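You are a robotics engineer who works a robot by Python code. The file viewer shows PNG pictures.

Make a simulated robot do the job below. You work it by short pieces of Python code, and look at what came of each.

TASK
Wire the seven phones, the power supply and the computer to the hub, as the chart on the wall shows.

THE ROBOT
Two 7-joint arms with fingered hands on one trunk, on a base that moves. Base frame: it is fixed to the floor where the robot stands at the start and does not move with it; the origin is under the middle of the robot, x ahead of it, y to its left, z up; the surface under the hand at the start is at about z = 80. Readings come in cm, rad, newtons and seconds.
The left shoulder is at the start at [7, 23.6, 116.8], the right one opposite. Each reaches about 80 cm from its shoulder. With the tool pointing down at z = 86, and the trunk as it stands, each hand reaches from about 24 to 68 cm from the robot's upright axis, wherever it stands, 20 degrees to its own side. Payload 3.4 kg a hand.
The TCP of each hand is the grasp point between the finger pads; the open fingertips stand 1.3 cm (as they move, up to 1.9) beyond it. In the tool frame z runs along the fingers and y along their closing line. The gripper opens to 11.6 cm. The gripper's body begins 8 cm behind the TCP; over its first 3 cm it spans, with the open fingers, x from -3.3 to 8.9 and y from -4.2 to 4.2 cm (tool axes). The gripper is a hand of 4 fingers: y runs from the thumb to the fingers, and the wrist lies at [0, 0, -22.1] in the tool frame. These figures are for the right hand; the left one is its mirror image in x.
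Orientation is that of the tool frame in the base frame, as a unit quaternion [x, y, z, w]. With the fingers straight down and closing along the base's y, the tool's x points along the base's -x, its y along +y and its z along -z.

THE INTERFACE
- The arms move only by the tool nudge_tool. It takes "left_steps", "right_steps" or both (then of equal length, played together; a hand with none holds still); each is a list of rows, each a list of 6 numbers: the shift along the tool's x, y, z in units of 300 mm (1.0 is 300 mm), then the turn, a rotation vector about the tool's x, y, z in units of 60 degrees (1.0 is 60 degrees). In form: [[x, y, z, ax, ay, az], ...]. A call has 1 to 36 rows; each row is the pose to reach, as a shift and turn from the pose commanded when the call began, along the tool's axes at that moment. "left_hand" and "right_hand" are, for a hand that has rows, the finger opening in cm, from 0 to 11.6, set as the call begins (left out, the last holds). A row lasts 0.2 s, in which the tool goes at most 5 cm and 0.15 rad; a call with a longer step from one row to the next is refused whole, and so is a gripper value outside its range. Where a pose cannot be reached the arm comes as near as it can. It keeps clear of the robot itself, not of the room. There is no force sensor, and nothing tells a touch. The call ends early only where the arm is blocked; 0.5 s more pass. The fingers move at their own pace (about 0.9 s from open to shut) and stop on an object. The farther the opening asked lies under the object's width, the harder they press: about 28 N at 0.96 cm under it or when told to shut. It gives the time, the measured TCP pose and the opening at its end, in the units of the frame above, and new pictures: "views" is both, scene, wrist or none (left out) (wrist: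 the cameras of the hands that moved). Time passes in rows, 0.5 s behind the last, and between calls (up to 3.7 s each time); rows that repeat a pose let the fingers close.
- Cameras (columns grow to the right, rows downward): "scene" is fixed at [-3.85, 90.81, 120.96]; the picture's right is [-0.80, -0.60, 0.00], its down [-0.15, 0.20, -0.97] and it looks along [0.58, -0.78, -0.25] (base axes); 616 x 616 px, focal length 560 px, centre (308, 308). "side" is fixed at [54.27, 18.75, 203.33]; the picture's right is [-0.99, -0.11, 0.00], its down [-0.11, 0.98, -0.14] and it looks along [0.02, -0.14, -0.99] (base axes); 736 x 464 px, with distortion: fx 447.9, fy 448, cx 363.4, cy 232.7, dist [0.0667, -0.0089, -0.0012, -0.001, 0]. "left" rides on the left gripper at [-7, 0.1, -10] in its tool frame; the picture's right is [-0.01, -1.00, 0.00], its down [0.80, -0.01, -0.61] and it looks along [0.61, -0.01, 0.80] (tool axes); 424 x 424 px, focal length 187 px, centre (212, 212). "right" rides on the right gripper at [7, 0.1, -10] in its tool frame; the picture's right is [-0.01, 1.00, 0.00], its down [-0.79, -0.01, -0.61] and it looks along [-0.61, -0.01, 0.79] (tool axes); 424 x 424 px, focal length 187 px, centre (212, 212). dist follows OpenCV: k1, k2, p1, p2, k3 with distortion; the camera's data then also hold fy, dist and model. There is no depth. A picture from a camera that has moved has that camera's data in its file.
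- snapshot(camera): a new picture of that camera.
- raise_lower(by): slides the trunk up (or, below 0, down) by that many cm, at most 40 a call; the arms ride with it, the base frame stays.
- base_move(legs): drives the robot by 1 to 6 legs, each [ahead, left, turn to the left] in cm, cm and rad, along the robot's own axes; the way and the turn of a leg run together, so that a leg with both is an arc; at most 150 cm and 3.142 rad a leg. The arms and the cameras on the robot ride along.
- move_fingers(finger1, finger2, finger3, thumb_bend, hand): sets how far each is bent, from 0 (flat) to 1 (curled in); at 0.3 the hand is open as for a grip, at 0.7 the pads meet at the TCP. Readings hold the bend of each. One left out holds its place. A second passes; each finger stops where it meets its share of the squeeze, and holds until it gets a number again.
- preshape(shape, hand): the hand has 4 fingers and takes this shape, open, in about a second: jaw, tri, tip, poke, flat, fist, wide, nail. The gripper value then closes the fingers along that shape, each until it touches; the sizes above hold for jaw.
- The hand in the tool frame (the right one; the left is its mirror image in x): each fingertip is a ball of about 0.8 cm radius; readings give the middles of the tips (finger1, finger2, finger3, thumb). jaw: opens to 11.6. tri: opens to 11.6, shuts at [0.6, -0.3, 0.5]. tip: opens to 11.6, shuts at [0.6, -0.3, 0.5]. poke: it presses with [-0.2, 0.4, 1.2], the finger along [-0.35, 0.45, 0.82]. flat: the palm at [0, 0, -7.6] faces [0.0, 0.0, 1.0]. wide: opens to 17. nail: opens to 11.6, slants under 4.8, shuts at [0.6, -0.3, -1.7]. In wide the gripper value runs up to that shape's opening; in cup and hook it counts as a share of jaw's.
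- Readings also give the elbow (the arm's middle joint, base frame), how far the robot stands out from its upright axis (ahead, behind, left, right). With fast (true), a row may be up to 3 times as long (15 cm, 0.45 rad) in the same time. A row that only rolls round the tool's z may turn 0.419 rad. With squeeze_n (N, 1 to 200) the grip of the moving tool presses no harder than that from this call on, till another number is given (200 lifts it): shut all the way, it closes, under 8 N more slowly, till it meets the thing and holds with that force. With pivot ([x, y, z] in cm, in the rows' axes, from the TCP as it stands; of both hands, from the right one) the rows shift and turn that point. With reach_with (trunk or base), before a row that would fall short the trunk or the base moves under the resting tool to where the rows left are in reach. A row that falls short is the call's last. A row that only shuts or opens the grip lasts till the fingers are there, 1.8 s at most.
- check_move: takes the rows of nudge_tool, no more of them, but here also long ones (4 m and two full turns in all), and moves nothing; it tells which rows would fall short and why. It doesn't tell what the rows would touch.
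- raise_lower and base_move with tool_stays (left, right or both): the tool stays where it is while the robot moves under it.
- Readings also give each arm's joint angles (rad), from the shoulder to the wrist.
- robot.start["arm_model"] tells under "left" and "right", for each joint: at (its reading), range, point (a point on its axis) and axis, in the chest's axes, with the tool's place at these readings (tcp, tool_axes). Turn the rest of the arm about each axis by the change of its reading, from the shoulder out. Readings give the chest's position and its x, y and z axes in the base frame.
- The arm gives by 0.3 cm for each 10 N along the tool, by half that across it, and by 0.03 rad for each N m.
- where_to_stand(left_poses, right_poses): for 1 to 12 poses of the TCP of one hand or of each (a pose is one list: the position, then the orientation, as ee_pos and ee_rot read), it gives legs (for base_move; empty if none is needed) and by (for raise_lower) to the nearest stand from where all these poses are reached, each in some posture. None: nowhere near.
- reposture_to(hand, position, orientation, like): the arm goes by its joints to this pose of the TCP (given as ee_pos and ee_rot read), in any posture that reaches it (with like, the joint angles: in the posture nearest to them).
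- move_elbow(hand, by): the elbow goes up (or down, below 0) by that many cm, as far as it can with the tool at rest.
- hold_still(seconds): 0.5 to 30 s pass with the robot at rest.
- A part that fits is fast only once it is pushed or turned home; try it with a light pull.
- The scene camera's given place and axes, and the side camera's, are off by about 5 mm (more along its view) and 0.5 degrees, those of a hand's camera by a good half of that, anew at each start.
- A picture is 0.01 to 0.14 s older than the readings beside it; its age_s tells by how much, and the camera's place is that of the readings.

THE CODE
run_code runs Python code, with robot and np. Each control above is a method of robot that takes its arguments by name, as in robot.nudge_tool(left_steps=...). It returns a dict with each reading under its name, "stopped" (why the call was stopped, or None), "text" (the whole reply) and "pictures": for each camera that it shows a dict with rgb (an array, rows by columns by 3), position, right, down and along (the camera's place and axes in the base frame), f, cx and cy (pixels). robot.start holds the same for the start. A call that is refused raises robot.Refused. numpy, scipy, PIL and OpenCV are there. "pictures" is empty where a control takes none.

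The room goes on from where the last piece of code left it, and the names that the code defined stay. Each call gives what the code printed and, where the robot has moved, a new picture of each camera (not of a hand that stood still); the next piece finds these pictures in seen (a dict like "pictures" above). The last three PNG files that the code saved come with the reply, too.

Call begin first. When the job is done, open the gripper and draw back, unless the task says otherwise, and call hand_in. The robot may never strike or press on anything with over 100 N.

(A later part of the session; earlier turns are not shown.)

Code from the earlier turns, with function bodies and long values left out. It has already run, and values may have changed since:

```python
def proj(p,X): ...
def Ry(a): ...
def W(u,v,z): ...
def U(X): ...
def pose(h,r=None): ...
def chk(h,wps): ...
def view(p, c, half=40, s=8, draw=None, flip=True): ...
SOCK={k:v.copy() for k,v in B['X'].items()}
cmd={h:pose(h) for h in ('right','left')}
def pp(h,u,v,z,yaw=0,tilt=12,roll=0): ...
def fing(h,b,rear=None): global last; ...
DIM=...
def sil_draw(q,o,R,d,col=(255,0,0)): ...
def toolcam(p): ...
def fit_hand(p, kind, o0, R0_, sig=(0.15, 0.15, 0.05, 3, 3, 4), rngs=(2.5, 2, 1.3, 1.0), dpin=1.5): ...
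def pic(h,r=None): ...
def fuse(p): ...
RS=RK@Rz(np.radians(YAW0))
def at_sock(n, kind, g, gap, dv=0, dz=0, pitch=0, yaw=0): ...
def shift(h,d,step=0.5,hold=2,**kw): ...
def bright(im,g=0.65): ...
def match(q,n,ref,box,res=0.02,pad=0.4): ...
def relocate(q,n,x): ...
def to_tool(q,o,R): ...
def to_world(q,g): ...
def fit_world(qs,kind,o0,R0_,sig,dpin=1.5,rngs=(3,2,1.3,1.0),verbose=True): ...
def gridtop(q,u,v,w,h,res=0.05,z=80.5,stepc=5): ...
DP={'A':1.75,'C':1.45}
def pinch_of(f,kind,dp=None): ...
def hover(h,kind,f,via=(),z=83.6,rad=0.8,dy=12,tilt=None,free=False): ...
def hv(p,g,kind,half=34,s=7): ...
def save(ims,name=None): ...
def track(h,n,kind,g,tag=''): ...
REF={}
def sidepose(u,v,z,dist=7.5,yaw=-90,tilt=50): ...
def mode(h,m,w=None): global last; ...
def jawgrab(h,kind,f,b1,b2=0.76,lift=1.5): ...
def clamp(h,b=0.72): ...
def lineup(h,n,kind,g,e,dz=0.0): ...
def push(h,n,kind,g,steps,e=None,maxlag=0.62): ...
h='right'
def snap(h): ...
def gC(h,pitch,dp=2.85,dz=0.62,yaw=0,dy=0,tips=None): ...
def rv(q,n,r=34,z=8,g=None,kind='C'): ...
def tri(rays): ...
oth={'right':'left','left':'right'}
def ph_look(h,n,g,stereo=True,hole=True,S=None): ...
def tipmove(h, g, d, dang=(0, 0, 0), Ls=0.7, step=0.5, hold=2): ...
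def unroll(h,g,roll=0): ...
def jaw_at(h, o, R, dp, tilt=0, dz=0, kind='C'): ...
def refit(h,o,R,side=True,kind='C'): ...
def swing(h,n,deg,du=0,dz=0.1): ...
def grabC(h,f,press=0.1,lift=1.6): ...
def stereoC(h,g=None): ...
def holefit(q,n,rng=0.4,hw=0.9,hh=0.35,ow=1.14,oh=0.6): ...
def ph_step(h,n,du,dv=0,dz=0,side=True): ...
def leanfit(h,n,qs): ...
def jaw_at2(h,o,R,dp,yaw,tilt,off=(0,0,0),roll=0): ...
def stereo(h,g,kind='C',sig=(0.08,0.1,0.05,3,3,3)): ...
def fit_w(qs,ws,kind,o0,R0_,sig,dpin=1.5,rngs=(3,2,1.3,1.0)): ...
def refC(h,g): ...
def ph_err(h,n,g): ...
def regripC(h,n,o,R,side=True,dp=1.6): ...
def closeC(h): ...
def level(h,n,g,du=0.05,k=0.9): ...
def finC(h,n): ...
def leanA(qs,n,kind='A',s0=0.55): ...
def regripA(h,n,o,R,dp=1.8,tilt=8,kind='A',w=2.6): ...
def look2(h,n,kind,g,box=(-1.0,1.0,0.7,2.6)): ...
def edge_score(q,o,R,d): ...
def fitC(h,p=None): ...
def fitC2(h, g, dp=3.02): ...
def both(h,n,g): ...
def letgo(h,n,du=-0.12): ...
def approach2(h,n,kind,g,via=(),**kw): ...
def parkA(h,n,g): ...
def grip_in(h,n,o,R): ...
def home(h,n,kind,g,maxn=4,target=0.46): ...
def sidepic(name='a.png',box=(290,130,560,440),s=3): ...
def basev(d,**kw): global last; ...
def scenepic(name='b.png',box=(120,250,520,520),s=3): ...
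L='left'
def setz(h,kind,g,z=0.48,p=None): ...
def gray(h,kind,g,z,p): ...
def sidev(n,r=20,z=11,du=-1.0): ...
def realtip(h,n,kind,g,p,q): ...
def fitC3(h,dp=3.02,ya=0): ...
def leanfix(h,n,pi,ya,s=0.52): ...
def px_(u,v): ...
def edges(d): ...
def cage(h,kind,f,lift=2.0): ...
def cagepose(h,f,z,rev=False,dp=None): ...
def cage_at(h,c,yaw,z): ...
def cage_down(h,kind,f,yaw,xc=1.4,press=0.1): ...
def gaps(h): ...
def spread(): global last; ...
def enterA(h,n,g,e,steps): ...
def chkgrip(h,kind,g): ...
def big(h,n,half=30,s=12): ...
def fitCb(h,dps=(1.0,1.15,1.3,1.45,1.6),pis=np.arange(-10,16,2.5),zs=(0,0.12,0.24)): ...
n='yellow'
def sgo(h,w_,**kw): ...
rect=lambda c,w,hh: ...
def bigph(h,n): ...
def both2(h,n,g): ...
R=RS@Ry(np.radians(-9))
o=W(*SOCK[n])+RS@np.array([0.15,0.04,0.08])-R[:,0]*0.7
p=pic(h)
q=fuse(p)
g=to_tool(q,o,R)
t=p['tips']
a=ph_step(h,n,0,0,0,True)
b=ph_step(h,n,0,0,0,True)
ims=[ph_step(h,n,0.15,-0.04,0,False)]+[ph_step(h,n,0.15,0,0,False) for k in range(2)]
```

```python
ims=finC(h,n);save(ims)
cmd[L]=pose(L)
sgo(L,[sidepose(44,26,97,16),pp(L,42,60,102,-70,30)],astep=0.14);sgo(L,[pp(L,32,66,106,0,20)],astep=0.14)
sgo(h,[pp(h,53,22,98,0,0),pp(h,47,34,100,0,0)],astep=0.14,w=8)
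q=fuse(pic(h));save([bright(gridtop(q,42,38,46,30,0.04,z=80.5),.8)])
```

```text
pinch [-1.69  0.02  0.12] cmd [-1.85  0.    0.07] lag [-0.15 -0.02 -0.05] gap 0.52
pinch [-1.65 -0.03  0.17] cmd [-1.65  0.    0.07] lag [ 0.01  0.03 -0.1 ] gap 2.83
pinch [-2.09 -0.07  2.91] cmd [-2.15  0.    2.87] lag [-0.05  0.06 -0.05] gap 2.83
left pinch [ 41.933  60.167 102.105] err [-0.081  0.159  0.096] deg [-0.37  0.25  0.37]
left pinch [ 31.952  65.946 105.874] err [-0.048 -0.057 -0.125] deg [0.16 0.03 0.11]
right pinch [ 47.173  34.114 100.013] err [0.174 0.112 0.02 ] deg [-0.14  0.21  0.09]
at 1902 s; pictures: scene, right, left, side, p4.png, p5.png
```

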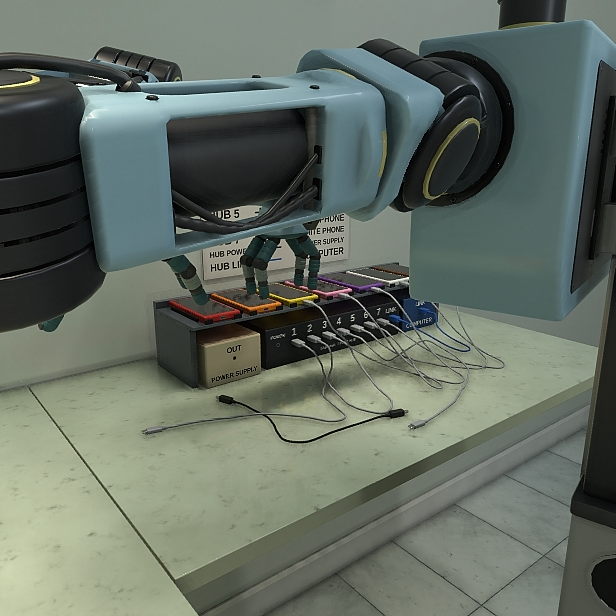

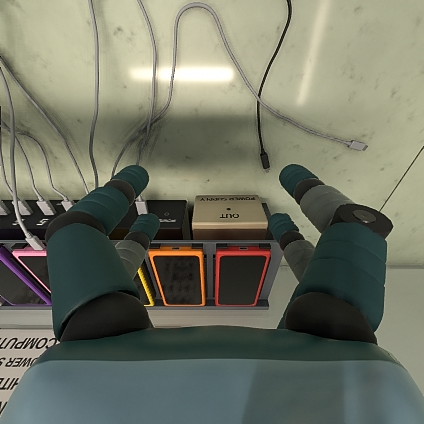

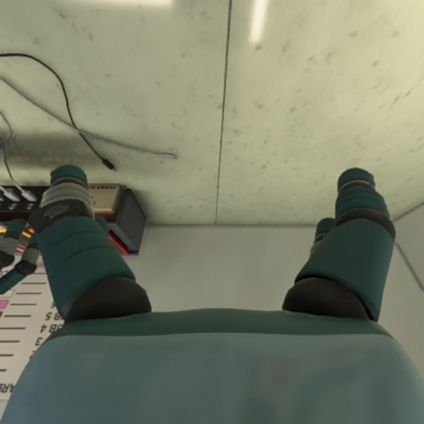

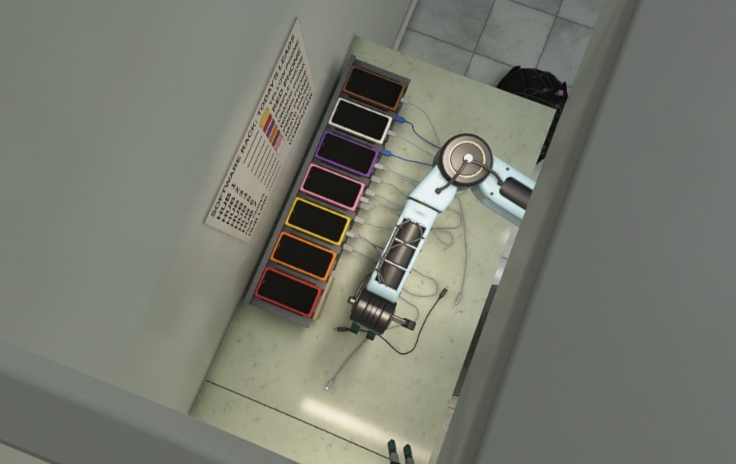

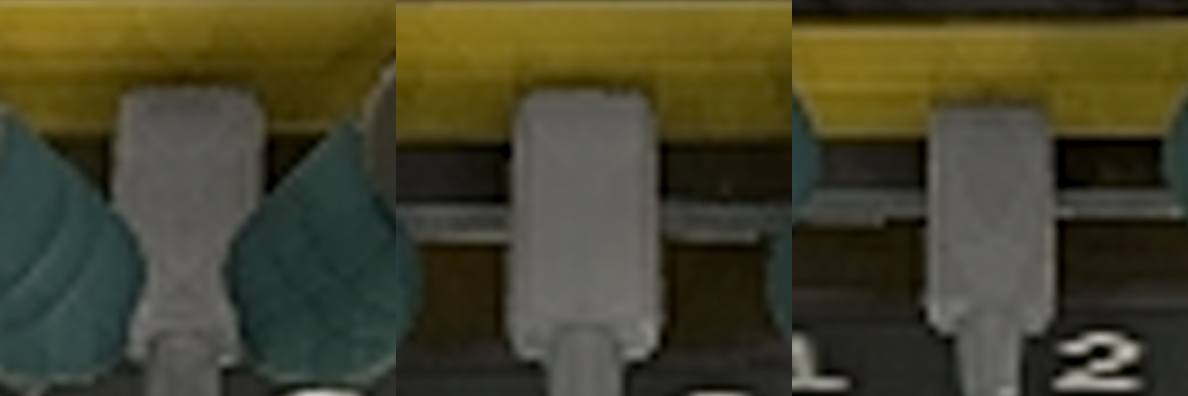

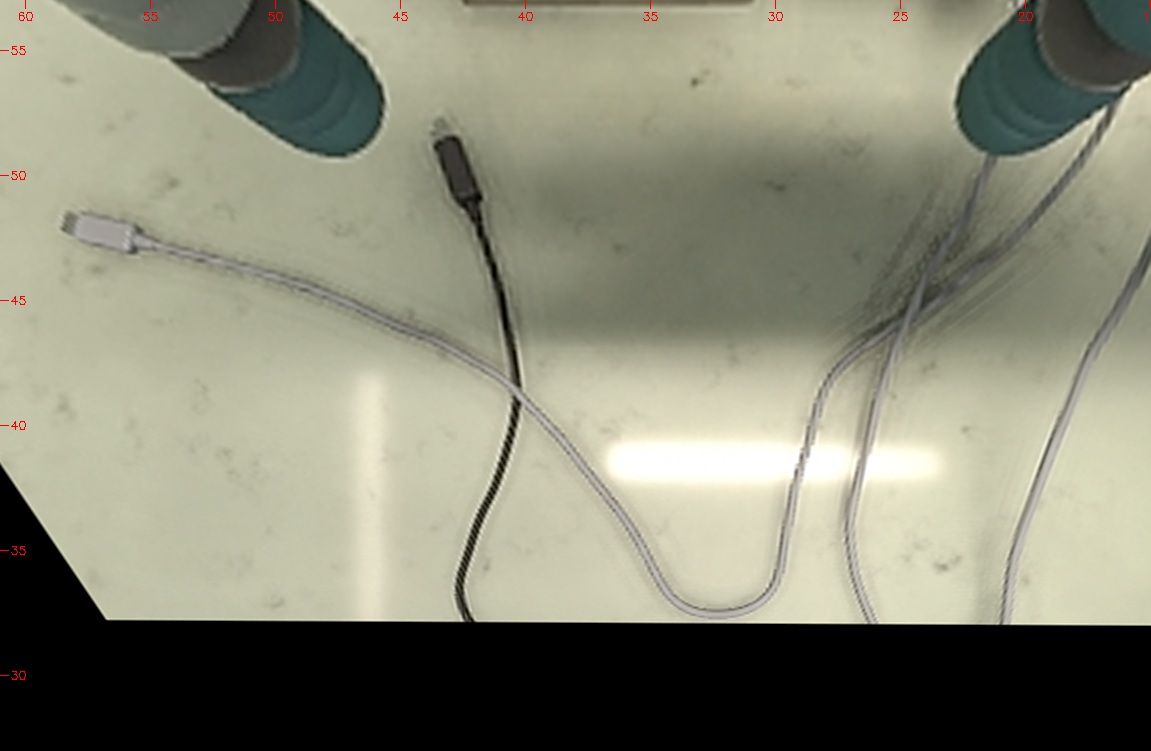

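```python
DP['D']=1.7;TILT=12
mode(h,'jaw',0.64)
f=np.array([51.6,43.2,18.])
print(chk(h,[pp(h,*pinch_of(f,'D'),87,18,12),pp(h,*pinch_of(f,'D'),81,18,12)]))
f=hover(h,'D',f,[],z=83.6,rad=0.5,dy=8)
```

```text
right tips [-1.95  2.21  0.79] [-1.84 -2.4   0.84] gap 3.01 bend [0.0, 0.59, 0.58, 0.0]
right tips [-1.9   1.71  0.41] [-1.95 -1.69  0.46] gap 1.8 bend [0.0, 0.64, 0.64, 0.0]
every row is in reach
right fingertips at the last pose, as now bent (base frame): [[55.1, 36.8, 81.8], [59.5, 29.4, 81.0], [59.6, 26.0, 81.0], [55.9, 18.3, 81.7]]
right pinch [49.994 42.772 83.622] err [0.01  0.097 0.024] deg [-0.15  0.01  0.01]
plug [51.23 43.11 20.52] moved [-0.37 -0.09  2.52]
at 1907 s; pictures: scene, right, side, p6.png
```

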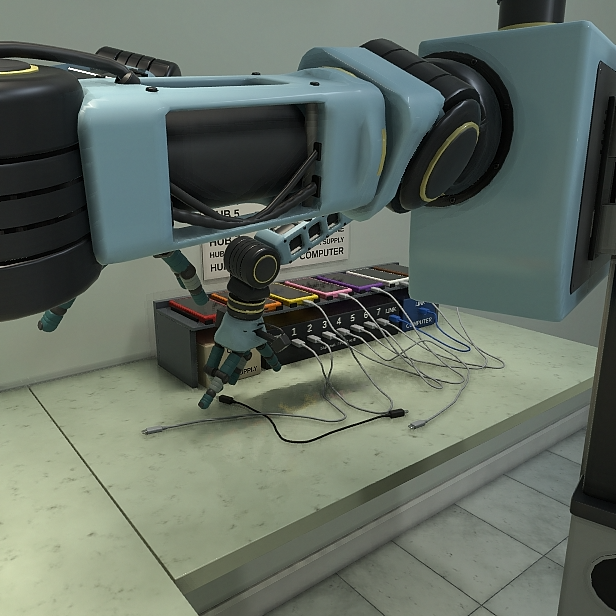

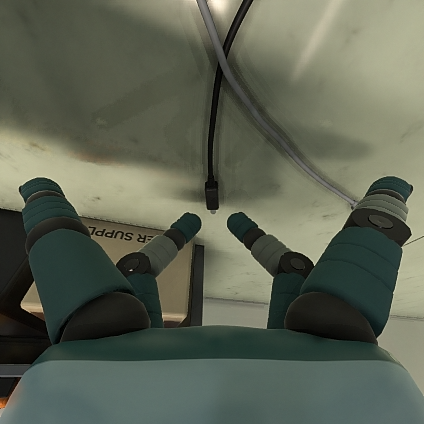

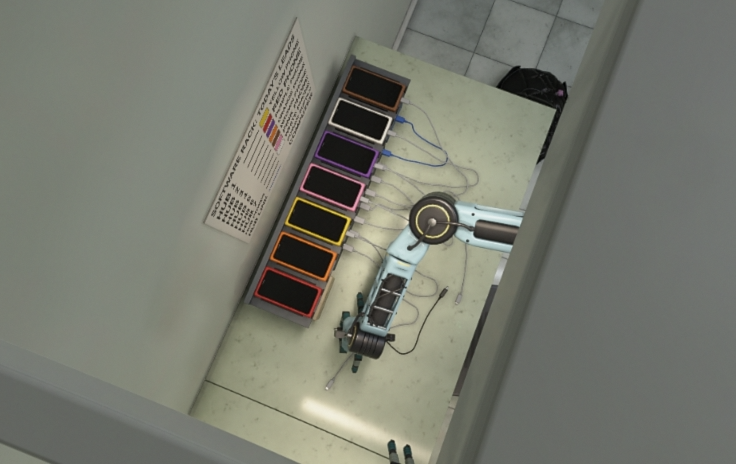

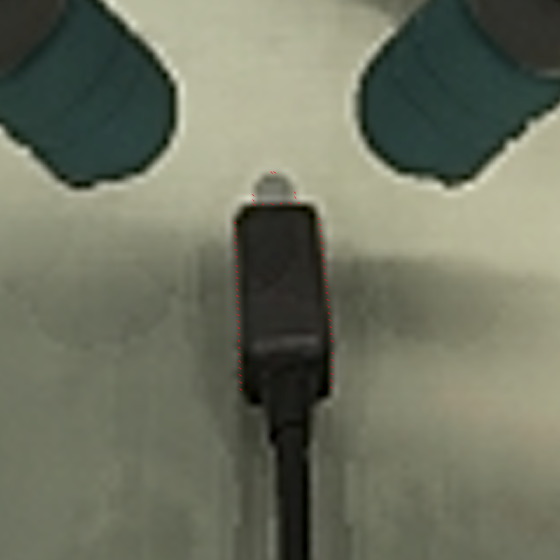

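```python
g,ims=jawgrab(h,'D',f,0.667);save(ims)
```

```text
pinch in plug frame [-1.72 -0.    1.25] yaw 20.4
down [-1.82 -0.07  0.47] read-cmd z 0.01
right tips [-1.94  1.28  0.55] [-1.98 -1.61  0.42] gap 1.29 bend [0.0, 0.67, 0.65, 0.0]
right tips [-1.91  0.94  0.35] [-1.89 -1.35  0.54] gap 0.69 bend [0.0, 0.69, 0.67, 0.0]
in hand: shift [-0.024 -0.152 -0.009] roll,pitch,yaw [-0.   0.2  3.5] n 22 med px 0.17
  pinch in plug [-1.8  -0.12  0.45] gaps 0.69 16.94 pitch in hand 12.6
at 1916 s; pictures: scene, right, side, p0.png
```

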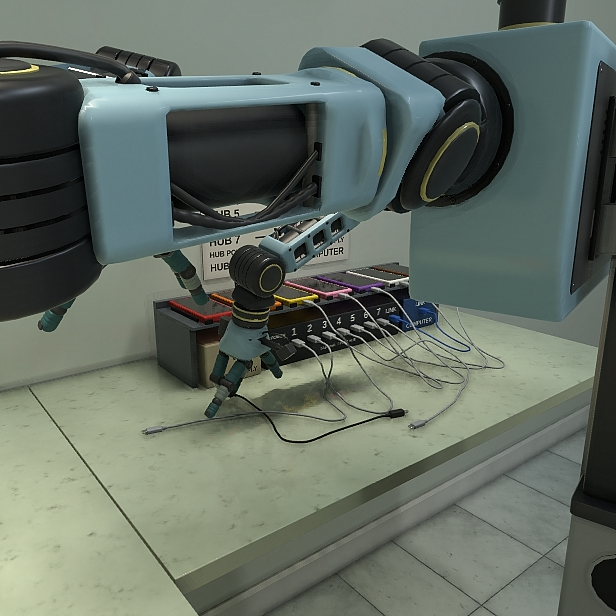

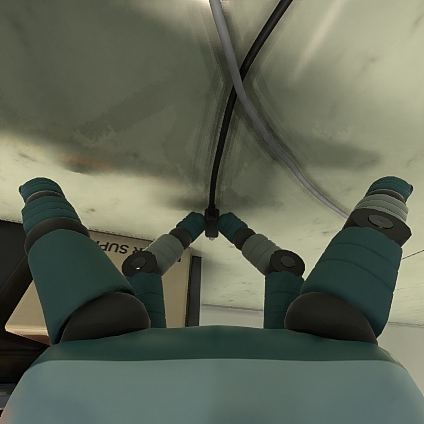

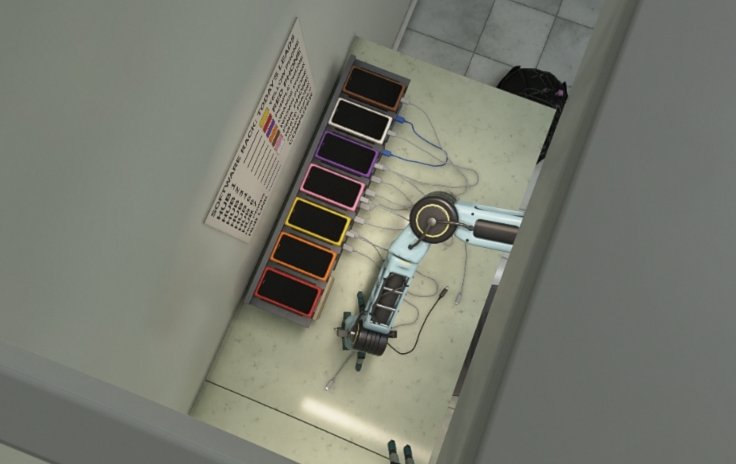

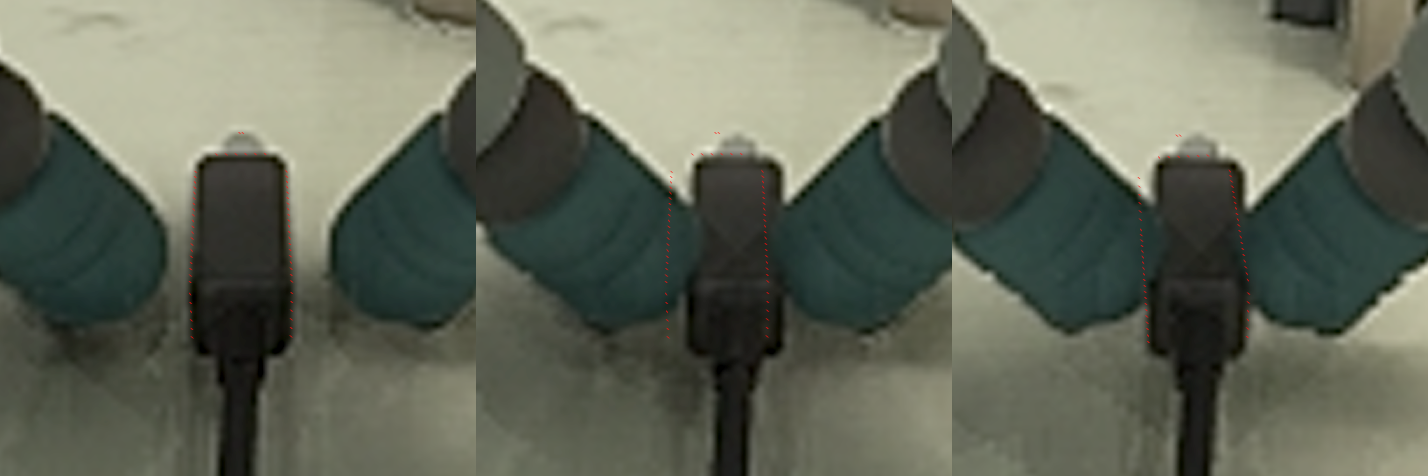

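```python
shift(h,[0,-1.5,2.5],step=0.8)
clamp(h)
def fitD(h,pis=np.arange(-20,-4,2.0),dps=(1.55,1.7,1.85,2.0),zs=(0.3,)):
    p=pic(h);q=toolcam(p);d=DIM['D']
    res=sorted([(edge_score(q,*gC(h,pi,dp,z,ya,dy,p['tips']),d),pi,dp,z,dy,ya) for pi in pis for dp in dps for z in zs for dy in (-0.08,0,0.08) for ya in (-3,0,3)],reverse=True)[:3]
    for r_ in res: print(np.round(r_,2))
    r_=res[0];g=fit_hand(p,'D',*gC(h,r_[1],r_[2],r_[3],r_[5],r_[4],p['tips']),sig=(0.1,0.1,0.02,1,3,3),dpin=r_[2],rngs=(1.5,1.2,1));t=p['tips']
    print('pinch in plug',(g[1].T@((t[1]+t[2])/2-g[0])).round(2),'pitch up',-np.degrees(np.arcsin(g[1][2,0])).round(1),gaps(h));return g,hv(p,g,'D')
g,im=fitD(h);save([im])
```

```text
right tips [-1.91  0.94  0.35] [-1.89 -1.35  0.54] gap 0.69 bend [0.21, 0.69, 0.66, 0.3]
right tips [-1.91  0.94  0.35] [-1.89 -1.35  0.54] gap 0.69 bend [0.47, 0.69, 0.66, 0.6]
right tips [-1.91  0.94  0.35] [-1.89 -1.35  0.54] gap 0.69 bend [0.68, 0.69, 0.66, 0.72]
[  6.87 -12.     1.55   0.3    0.08  -3.  ]
[  6.85 -14.     1.55   0.3    0.08  -3.  ]
[  4.52 -16.     1.7    0.3    0.08  -3.  ]
in hand: shift [-0.026 -0.001 -0.006] roll,pitch,yaw [0.2 0.3 1.2] n 32 med px 0.11
pinch in plug [-1.59 -0.08  0.3 ] pitch up -12.3 (np.float64(0.69), np.float64(0.08))
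at 1921 s; pictures: scene, right, side, p1.png
```

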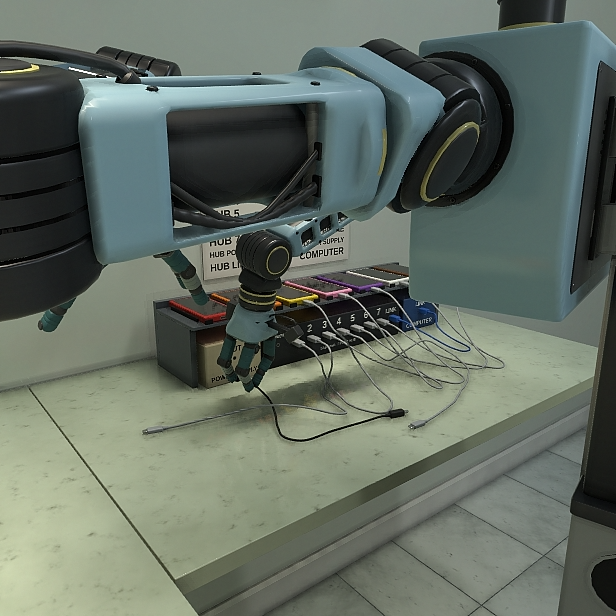

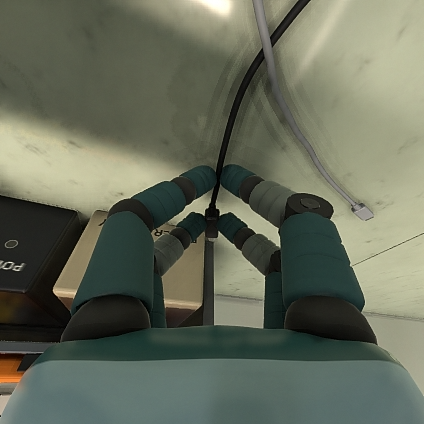

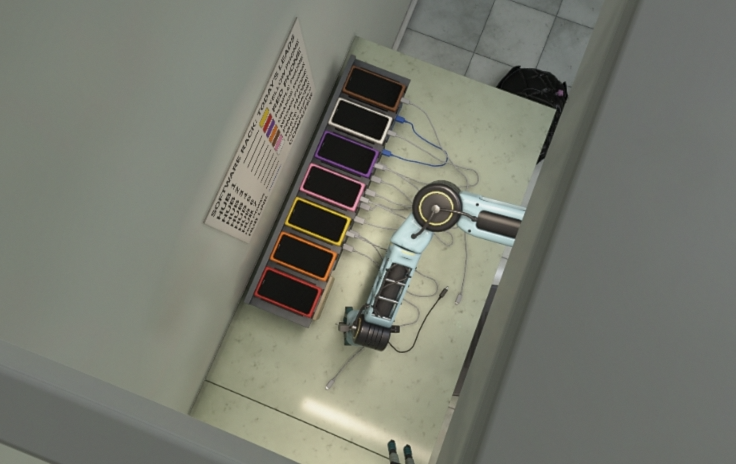

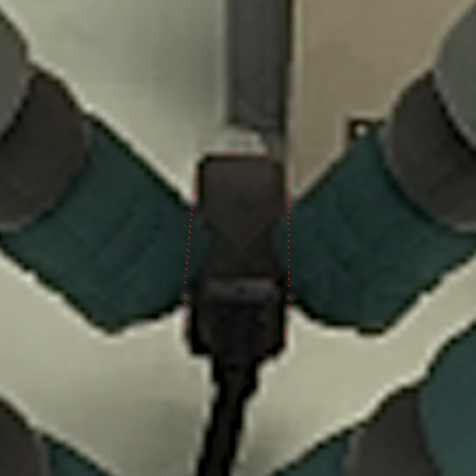

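```python
n='OUT';DP['D']=1.6
sgo(h,[at_sock(n,'D',g,3.5,dz=0.3)],step=1.0,astep=0.08)
sgo(L,[pp(L,42,66,102,-70,30)],astep=0.14);sgo(L,[sidepose(44,38.7,93,16),sidepose(45.3,36.7,88.5,14)],astep=0.14)
g,e,im=approach2(h,n,'D',g)
def sidem(n,g,kind,r=20,z=14):
    q=fuse(pic(h));o,R=to_world(q,g);q2=fuse(snap(oth[h]));S=W(*SOCK[n]);a=np.linspace(0,2*np.pi,25)
    rc=S+np.outer(np.cos(a),RS[:,1])*0.33+np.outer(np.sin(a),RS[:,2])*0.33
    return bright(view(q2,proj(q2,S-RS[:,0]*1.3)[0],r,z,sil_draw(q2,o,R,DIM[kind])+[(proj(q2,rc),(0,255,0))]),.7)
save([im,sidem(n,g,'D'),sidev(n,20,14,-1.3)])
```

```text
right pinch [50.879 36.902 85.45 ] err [-0.04   0.012 -0.028] deg [-0.22  0.15  0.2 ]
left pinch [ 41.894  65.97  102.078] err [-0.104 -0.033  0.066] deg [-0.34 -0.11 -0.04]
left hand would fall short: row 2 (row 2: joint 7 at its end (1 is at the shoulder); short by 5.7 cm and 0.0 rad; another posture of the arm reaches the last pose; with reach_with the robot looks for a place from which the rows are in reach)
left fingertips at the last pose, as now bent (base frame): [[49.8, 40.3, 86.2], [49.2, 38.0, 89.1], [65.0, 33.6, 89.0], [65.6, 35.9, 86.1]]
Traceback (most recent call last):
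  File "code389", line 3, in <module>
    sgo(L,[pp(L,42,66,102,-70,30)],astep=0.14);sgo(L,[sidepose(44,38.7,93,16),sidepose(45.3,36.7,88.5,14)],astep=0.14)
                                               ~~~^^^^^^^^^^^^^^^^^^^^^^^^^^^^^^^^^^^^^^^^^^^^^^^^^^^^^^^^^^^^^^^^^^^^
  File "code351", line 4, in sgo
    if not t.startswith('every row'): print(t);raise RuntimeError('not in reach')
                                               ^^^^^^^^^^^^^^^^^^^^^^^^^^^^^^^^^^
RuntimeError: not in reach
at 1931 s; pictures: scene, right, left, side
```

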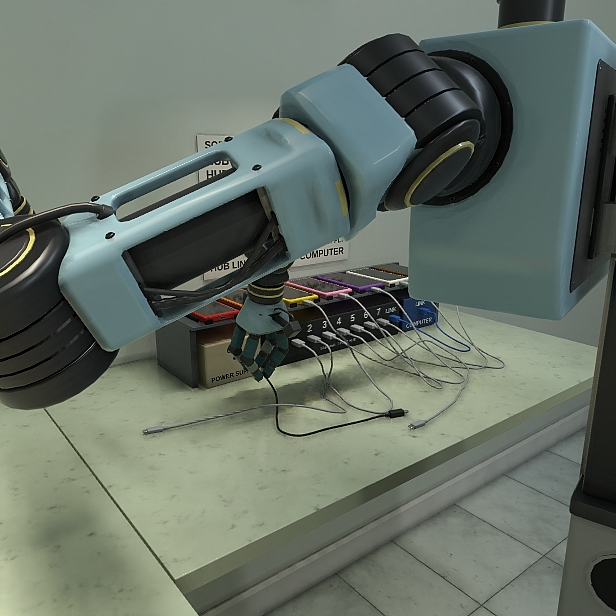

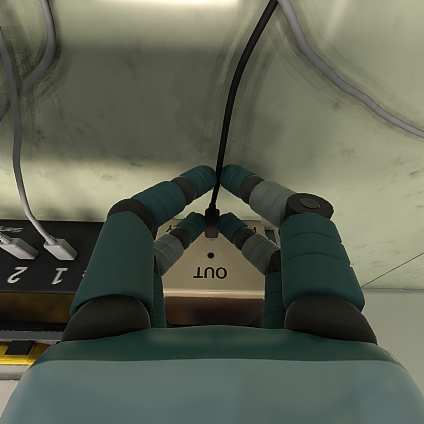

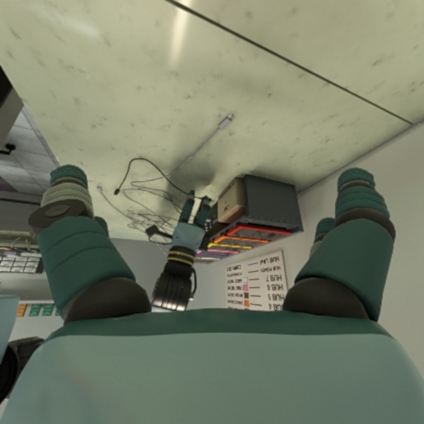

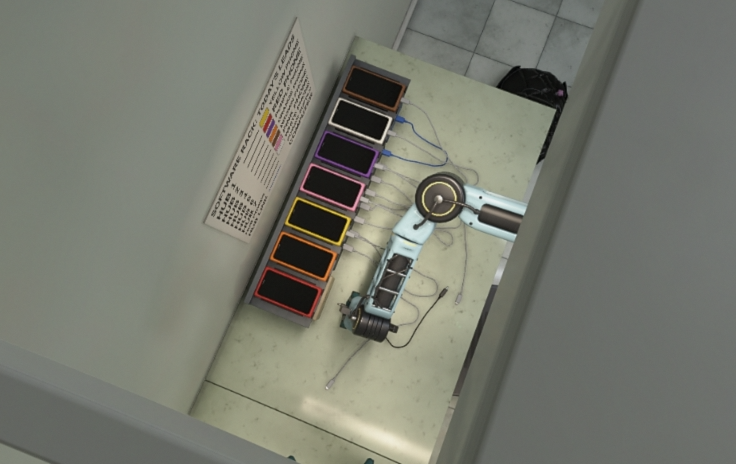

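```python
for yaw,tilt,z in ((-80,45,88.5),(-75,45,88.5),(-70,45,88.5),(-75,35,88.5)):
    w_=[sidepose(50,38.7,93,16,yaw,tilt),sidepose(51,36.7,z,14,yaw,tilt)]
    print(yaw,tilt,chk(L,w_)[:150].replace('\n',' | '), U(w_[1][0]).round(1))
```

```text
-80 45 every row is in reach | left fingertips at the last pose, as now bent (base frame): [[52.4, 38.0, 86.3], [52.1, 35.3, 89.0], [68.5, 33.7, 88.9], [68.7,  [48.6 50.5 87.5]
-75 45 every row is in reach | left fingertips at the last pose, as now bent (base frame): [[51.0, 37.4, 86.3], [51.0, 34.6, 89.0], [67.4, 34.5, 88.9], [67.4,  [47.4 50.2 87.5]
-70 45 every row is in reach | left fingertips at the last pose, as now bent (base frame): [[49.7, 36.6, 86.3], [49.9, 33.9, 88.9], [66.2, 35.1, 88.9], [66.0,  [46.2 49.9 87.5]
-75 35 every row is in reach | left fingertips at the last pose, as now bent (base frame): [[51.0, 37.5, 86.6], [51.0, 34.4, 88.7], [67.4, 34.2, 88.7], [67.4,  [47.4 50.2 87.5]
at 1936 s; pictures: scene, side
```

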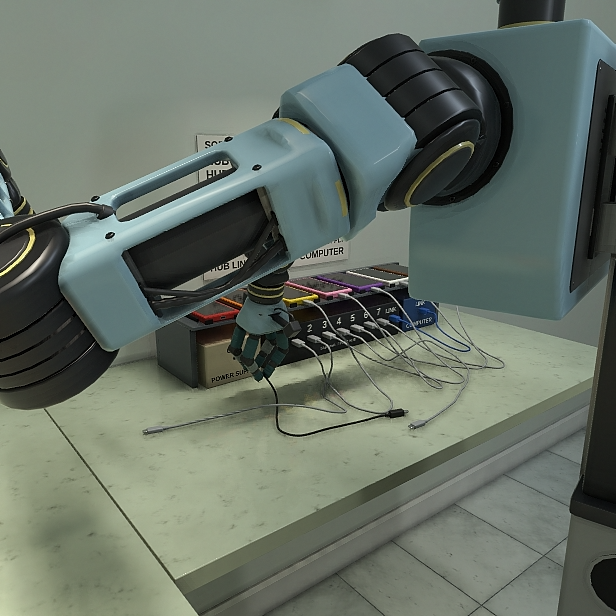

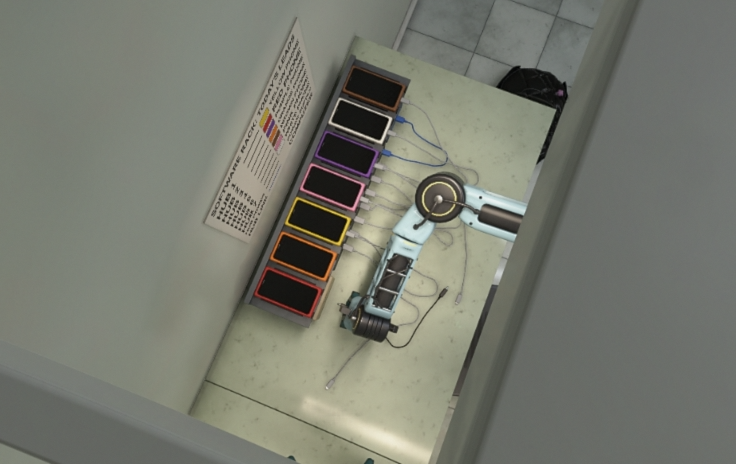

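```python
sgo(L,[sidepose(50,38.7,93,16,-80,45),sidepose(51,36.7,88.5,14,-80,45)],astep=0.14)
g,e,im=approach2(h,n,'D',g)
def sidem(n,g,kind,r=20,z=14):
    q=fuse(pic(h));o,R=to_world(q,g);q2=fuse(snap(oth[h]));S=W(*SOCK[n]);a=np.linspace(0,2*np.pi,25)
    rc=S+np.outer(np.cos(a),RS[:,1])*0.33+np.outer(np.sin(a),RS[:,2])*0.33
    return bright(view(q2,proj(q2,S-RS[:,0]*1.3)[0],r,z,sil_draw(q2,o,R,DIM[kind])+[(proj(q2,rc),(0,255,0))]),.7)
save([im,sidem(n,g,'D'),sidev(n,20,14,-1.3)])
```

```text
left pinch [48.889 48.75  88.325] err [ 0.037 -0.121 -0.22 ] deg [ 0.02  0.09 -0.14]
right pinch [53.048 36.905 85.161] err [-0.071  0.029 -0.008] deg [-0.14  0.39  0.2 ]
in hand: shift [ 0.    -0.001  0.   ] roll,pitch,yaw [ 0.1 -0.3 -0. ] n 28 med px 0.11
  gaps 0.69 0.08 pinch in plug [-1.58 -0.08  0.3 ]
 tip vs OUT: seen [-1.31 -0.04 -0.02] read [-1.33  0.02 -0.05] cmd [-1.32  0.01  0.01] ang [-0.  -0.   0.1] r2 0.97
at 1945 s; pictures: scene, right, left, side, p2.png
```

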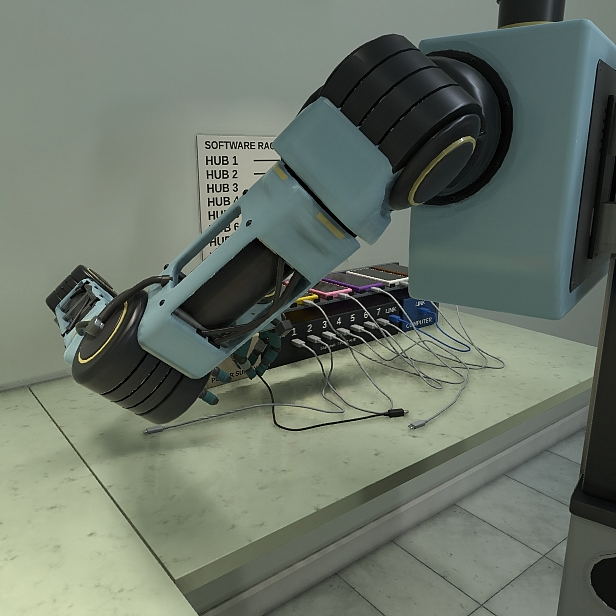

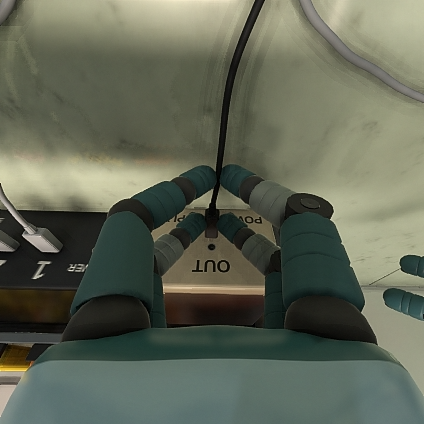

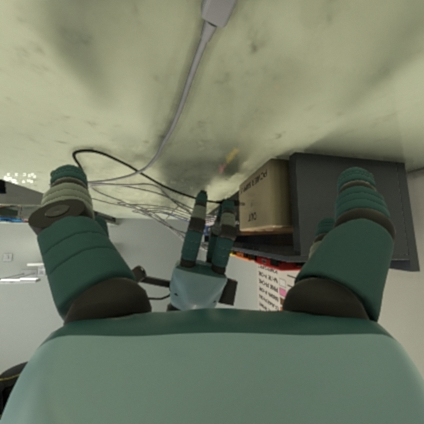

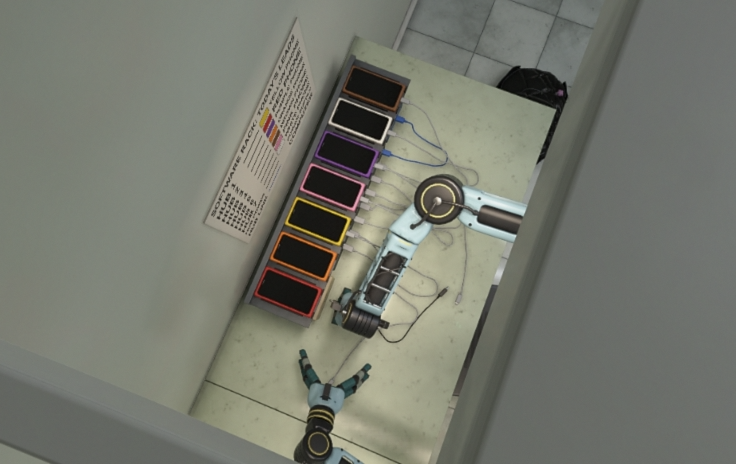

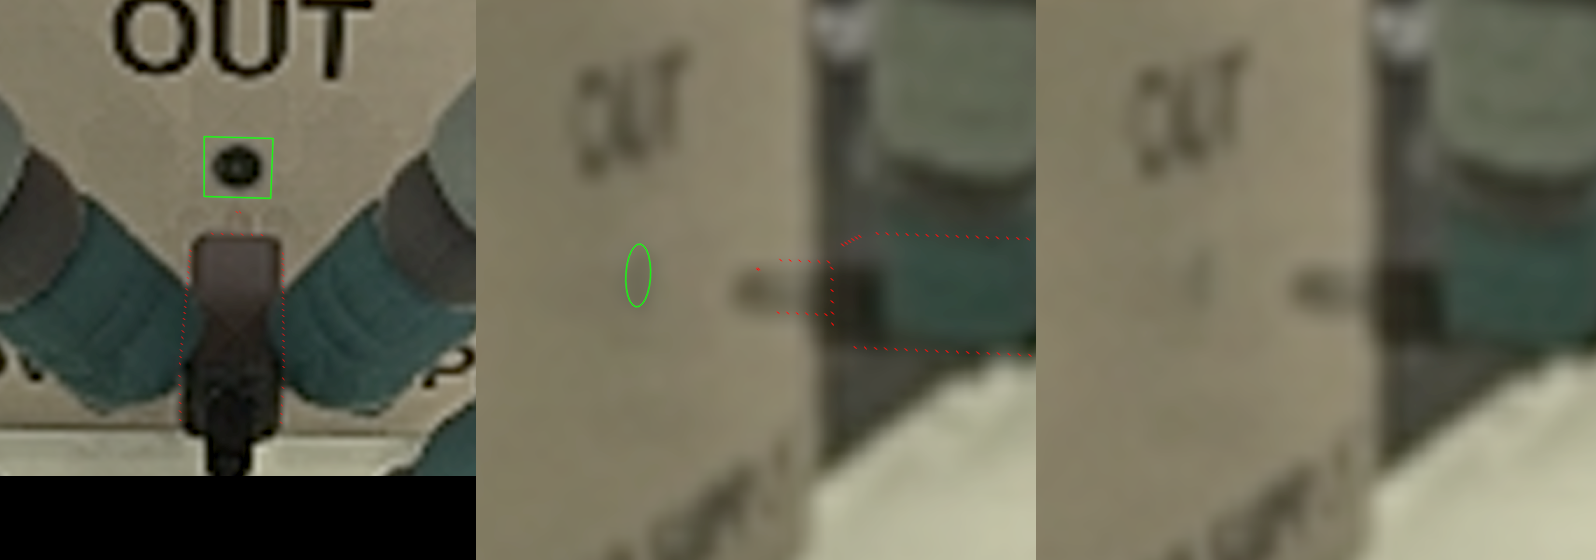

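```python
e,im=lineup(h,n,'D',g,e,0.0)
ims=[im]+push(h,n,'D',g,[0.25,0.2,0.2],e);save(ims+[sidev(n,15,12,-1.0)])
```

```text
gap tip seen [-0.53 -0.08 -0.07] cmd [-0.6   0.04  0.03] lag [-0.07  0.13  0.09] m 0.96
gap tip seen [-0.2  -0.02 -0.02] cmd [-0.27  0.11  0.08] lag [-0.07  0.13  0.1 ] m 0.96
push tip seen [0.06 0.03 0.04] cmd [-0.02  0.13  0.08] lag [-0.08  0.1   0.04] m 0.96
push tip seen [0.14 0.03 0.04] cmd [0.18 0.13 0.08] lag [0.03 0.1  0.05] m 0.96
push tip seen [ 0.19 -0.02  0.04] cmd [0.38 0.13 0.08] lag [0.18 0.14 0.04] m 0.96
at 1953 s; pictures: scene, right, side, p3.png
```

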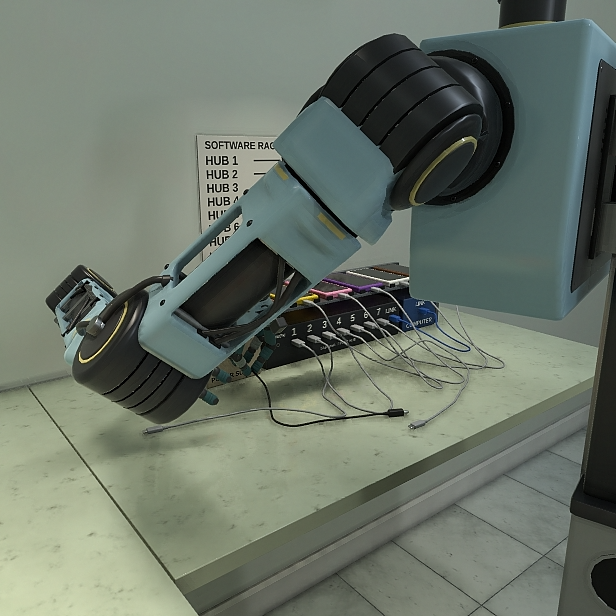

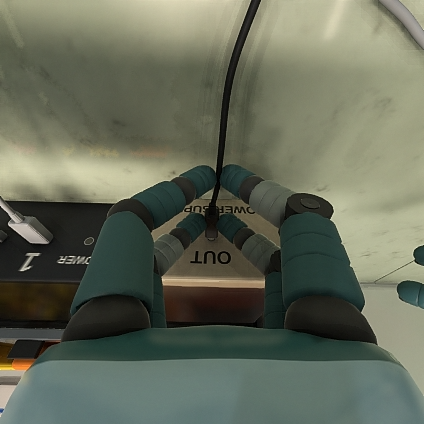

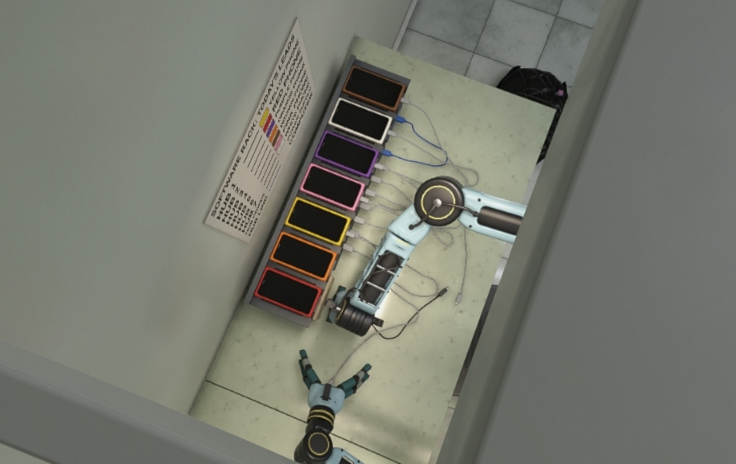

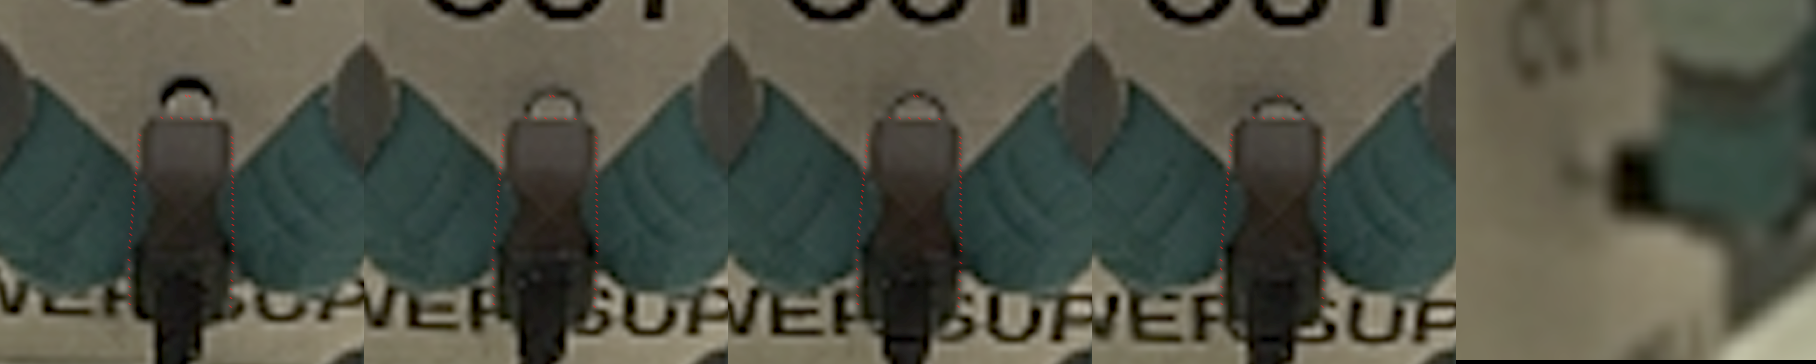

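```python
ims=push(h,n,'D',g,[0.15,0.15,0.15],None,maxlag=0.5);print(gaps(h));save(ims+[sidev(n,15,12,-1.0)])
```

```text
push tip seen [0.26 0.04 0.08] cmd [0.53 0.13 0.08] lag [ 0.27  0.08 -0.  ] m 0.96
push tip seen [0.4  0.03 0.09] cmd [0.68 0.13 0.08] lag [ 0.27  0.09 -0.01] m 0.96
push tip seen [0.5  0.04 0.14] cmd [0.83 0.13 0.08] lag [ 0.33  0.08 -0.06] m 0.95
(np.float64(0.64), np.float64(-0.03))
at 1955 s; pictures: scene, side, p4.png
```

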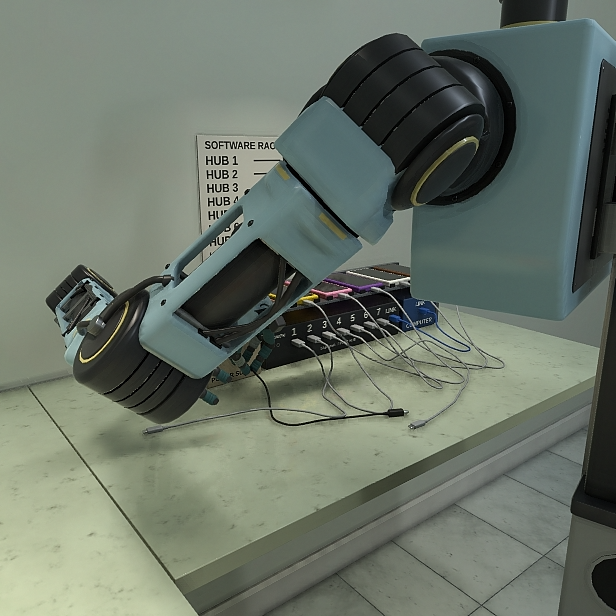

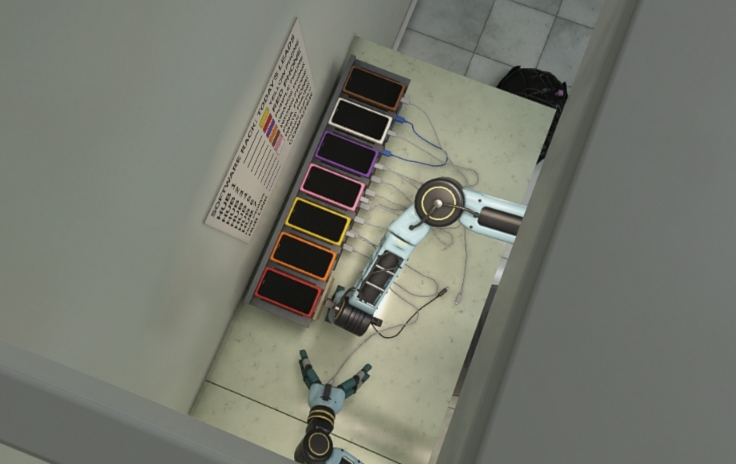

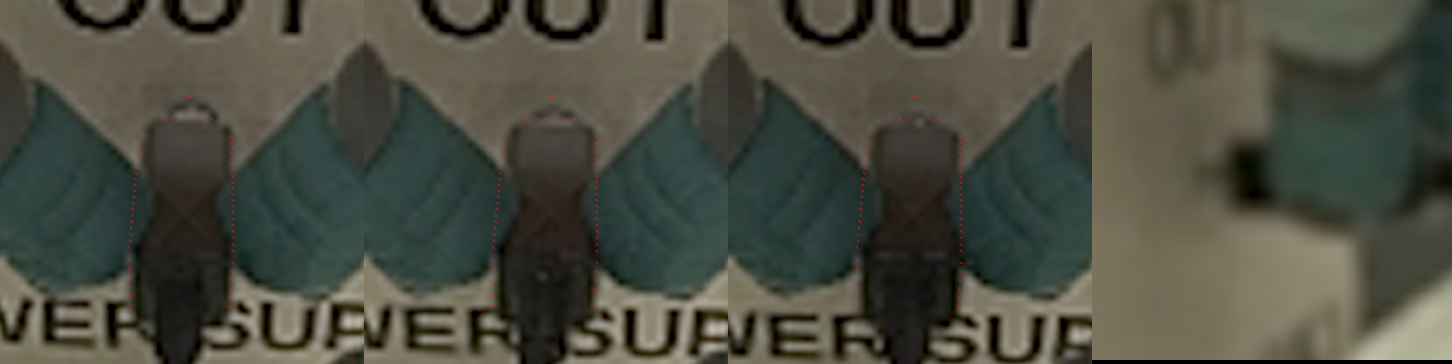

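```python
shift(h,[-0.33,0,-0.04],step=0.25,hold=1)
fing(h,0.635,0.6);shift(h,[0,0,0])
p,q,e=track(h,n,'D',g,'open ')
R=RS@Ry(np.radians(-2));o=W(*SOCK[n])-R[:,0]*0.55
o2,R2=fit_world([q],'D',o,R,(0.15,0.05,0.01,0.5,2,3),dpin=-0.6,rngs=(2.5,1.8,1.3,1.0))
print((RS.T@(o2-W(*SOCK[n]))).round(2),np.degrees(np.arctan2(*(RS.T@R2[:,0])[[1,0]])),np.degrees(np.arcsin((RS.T@R2[:,0])[2])))
c=proj(q,W(*SOCK[n]))[0]
save([bright(view(q,c-[0,12],30,9,sil_draw(q,o2,R2,DIM['D'])),.55),sidev(n,18,14,-1.5)])
```

```text
right tips [-1.92  1.91  0.42] [-1.85 -1.83  0.5 ] gap 2.14 bend [0.6, 0.63, 0.62, 0.6]
open  tip seen [0.68 0.02 0.14] cmd [0.5  0.13 0.04] lag [-0.18  0.11 -0.1 ] m 0.95
fit: shift [0.167 0.004 0.001] roll,pitch,yaw [ 0.2  2.2 -0.1] n [56] med px 0.1
[-0.38  0.    0.01] -0.05775167160152268 -0.20630912366109175
at 1957 s; pictures: scene, right, side, p5.png
```

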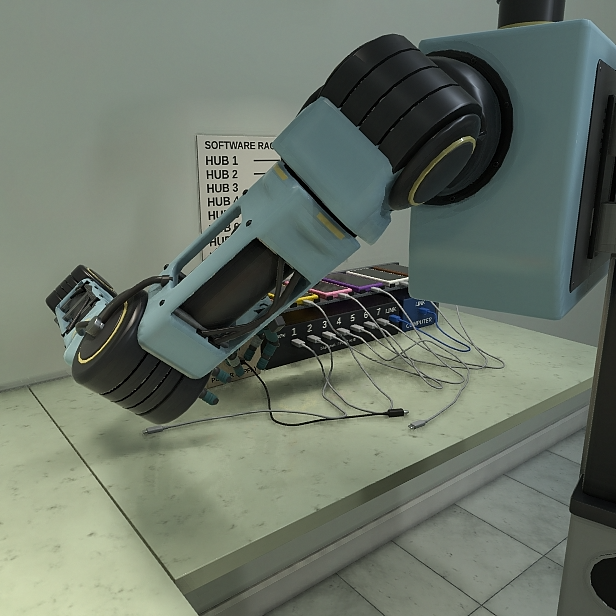

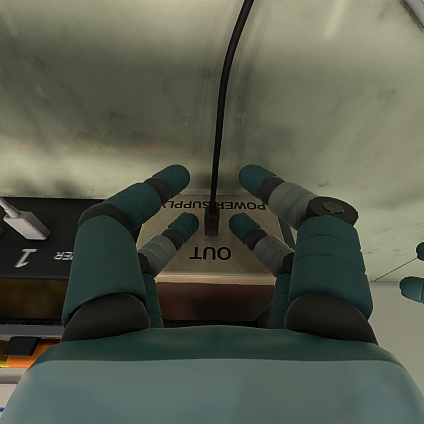

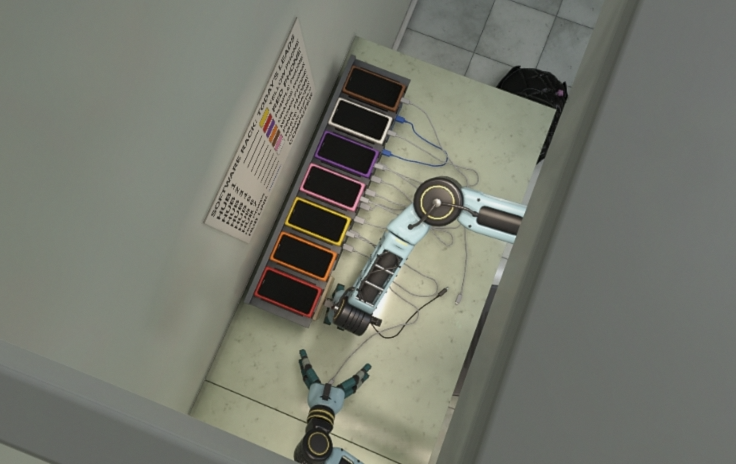

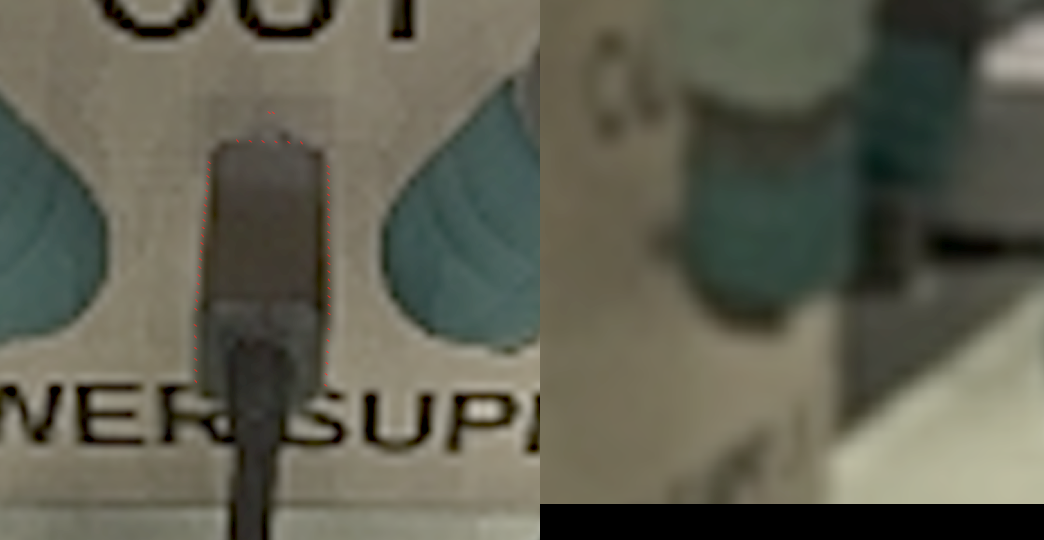

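```python
R=RS.copy();o=W(*SOCK[n])-R[:,0]*0.42
g,e,ims=regripA(h,n,o,R,dp=1.7,tilt=8,kind='D',w=2.2)
closeC(h);p=pic(h);q=fuse(p);x,sc_=match(q,n,REF[n][0],REF[n][1]);q=relocate(q,n,x);g=to_tool(q,o,R)
save(ims+[hv(p,g,'D'),sidev(n,18,12,-1.5)])
```

```text
pinch in plug [-1.65 -0.1   0.88] 0.96
 pinch in plug [-1.71 -0.06 -0.07] 0.96
 gaps 0.34 -0.76
at 1968 s; pictures: scene, right, side, p6.png
```

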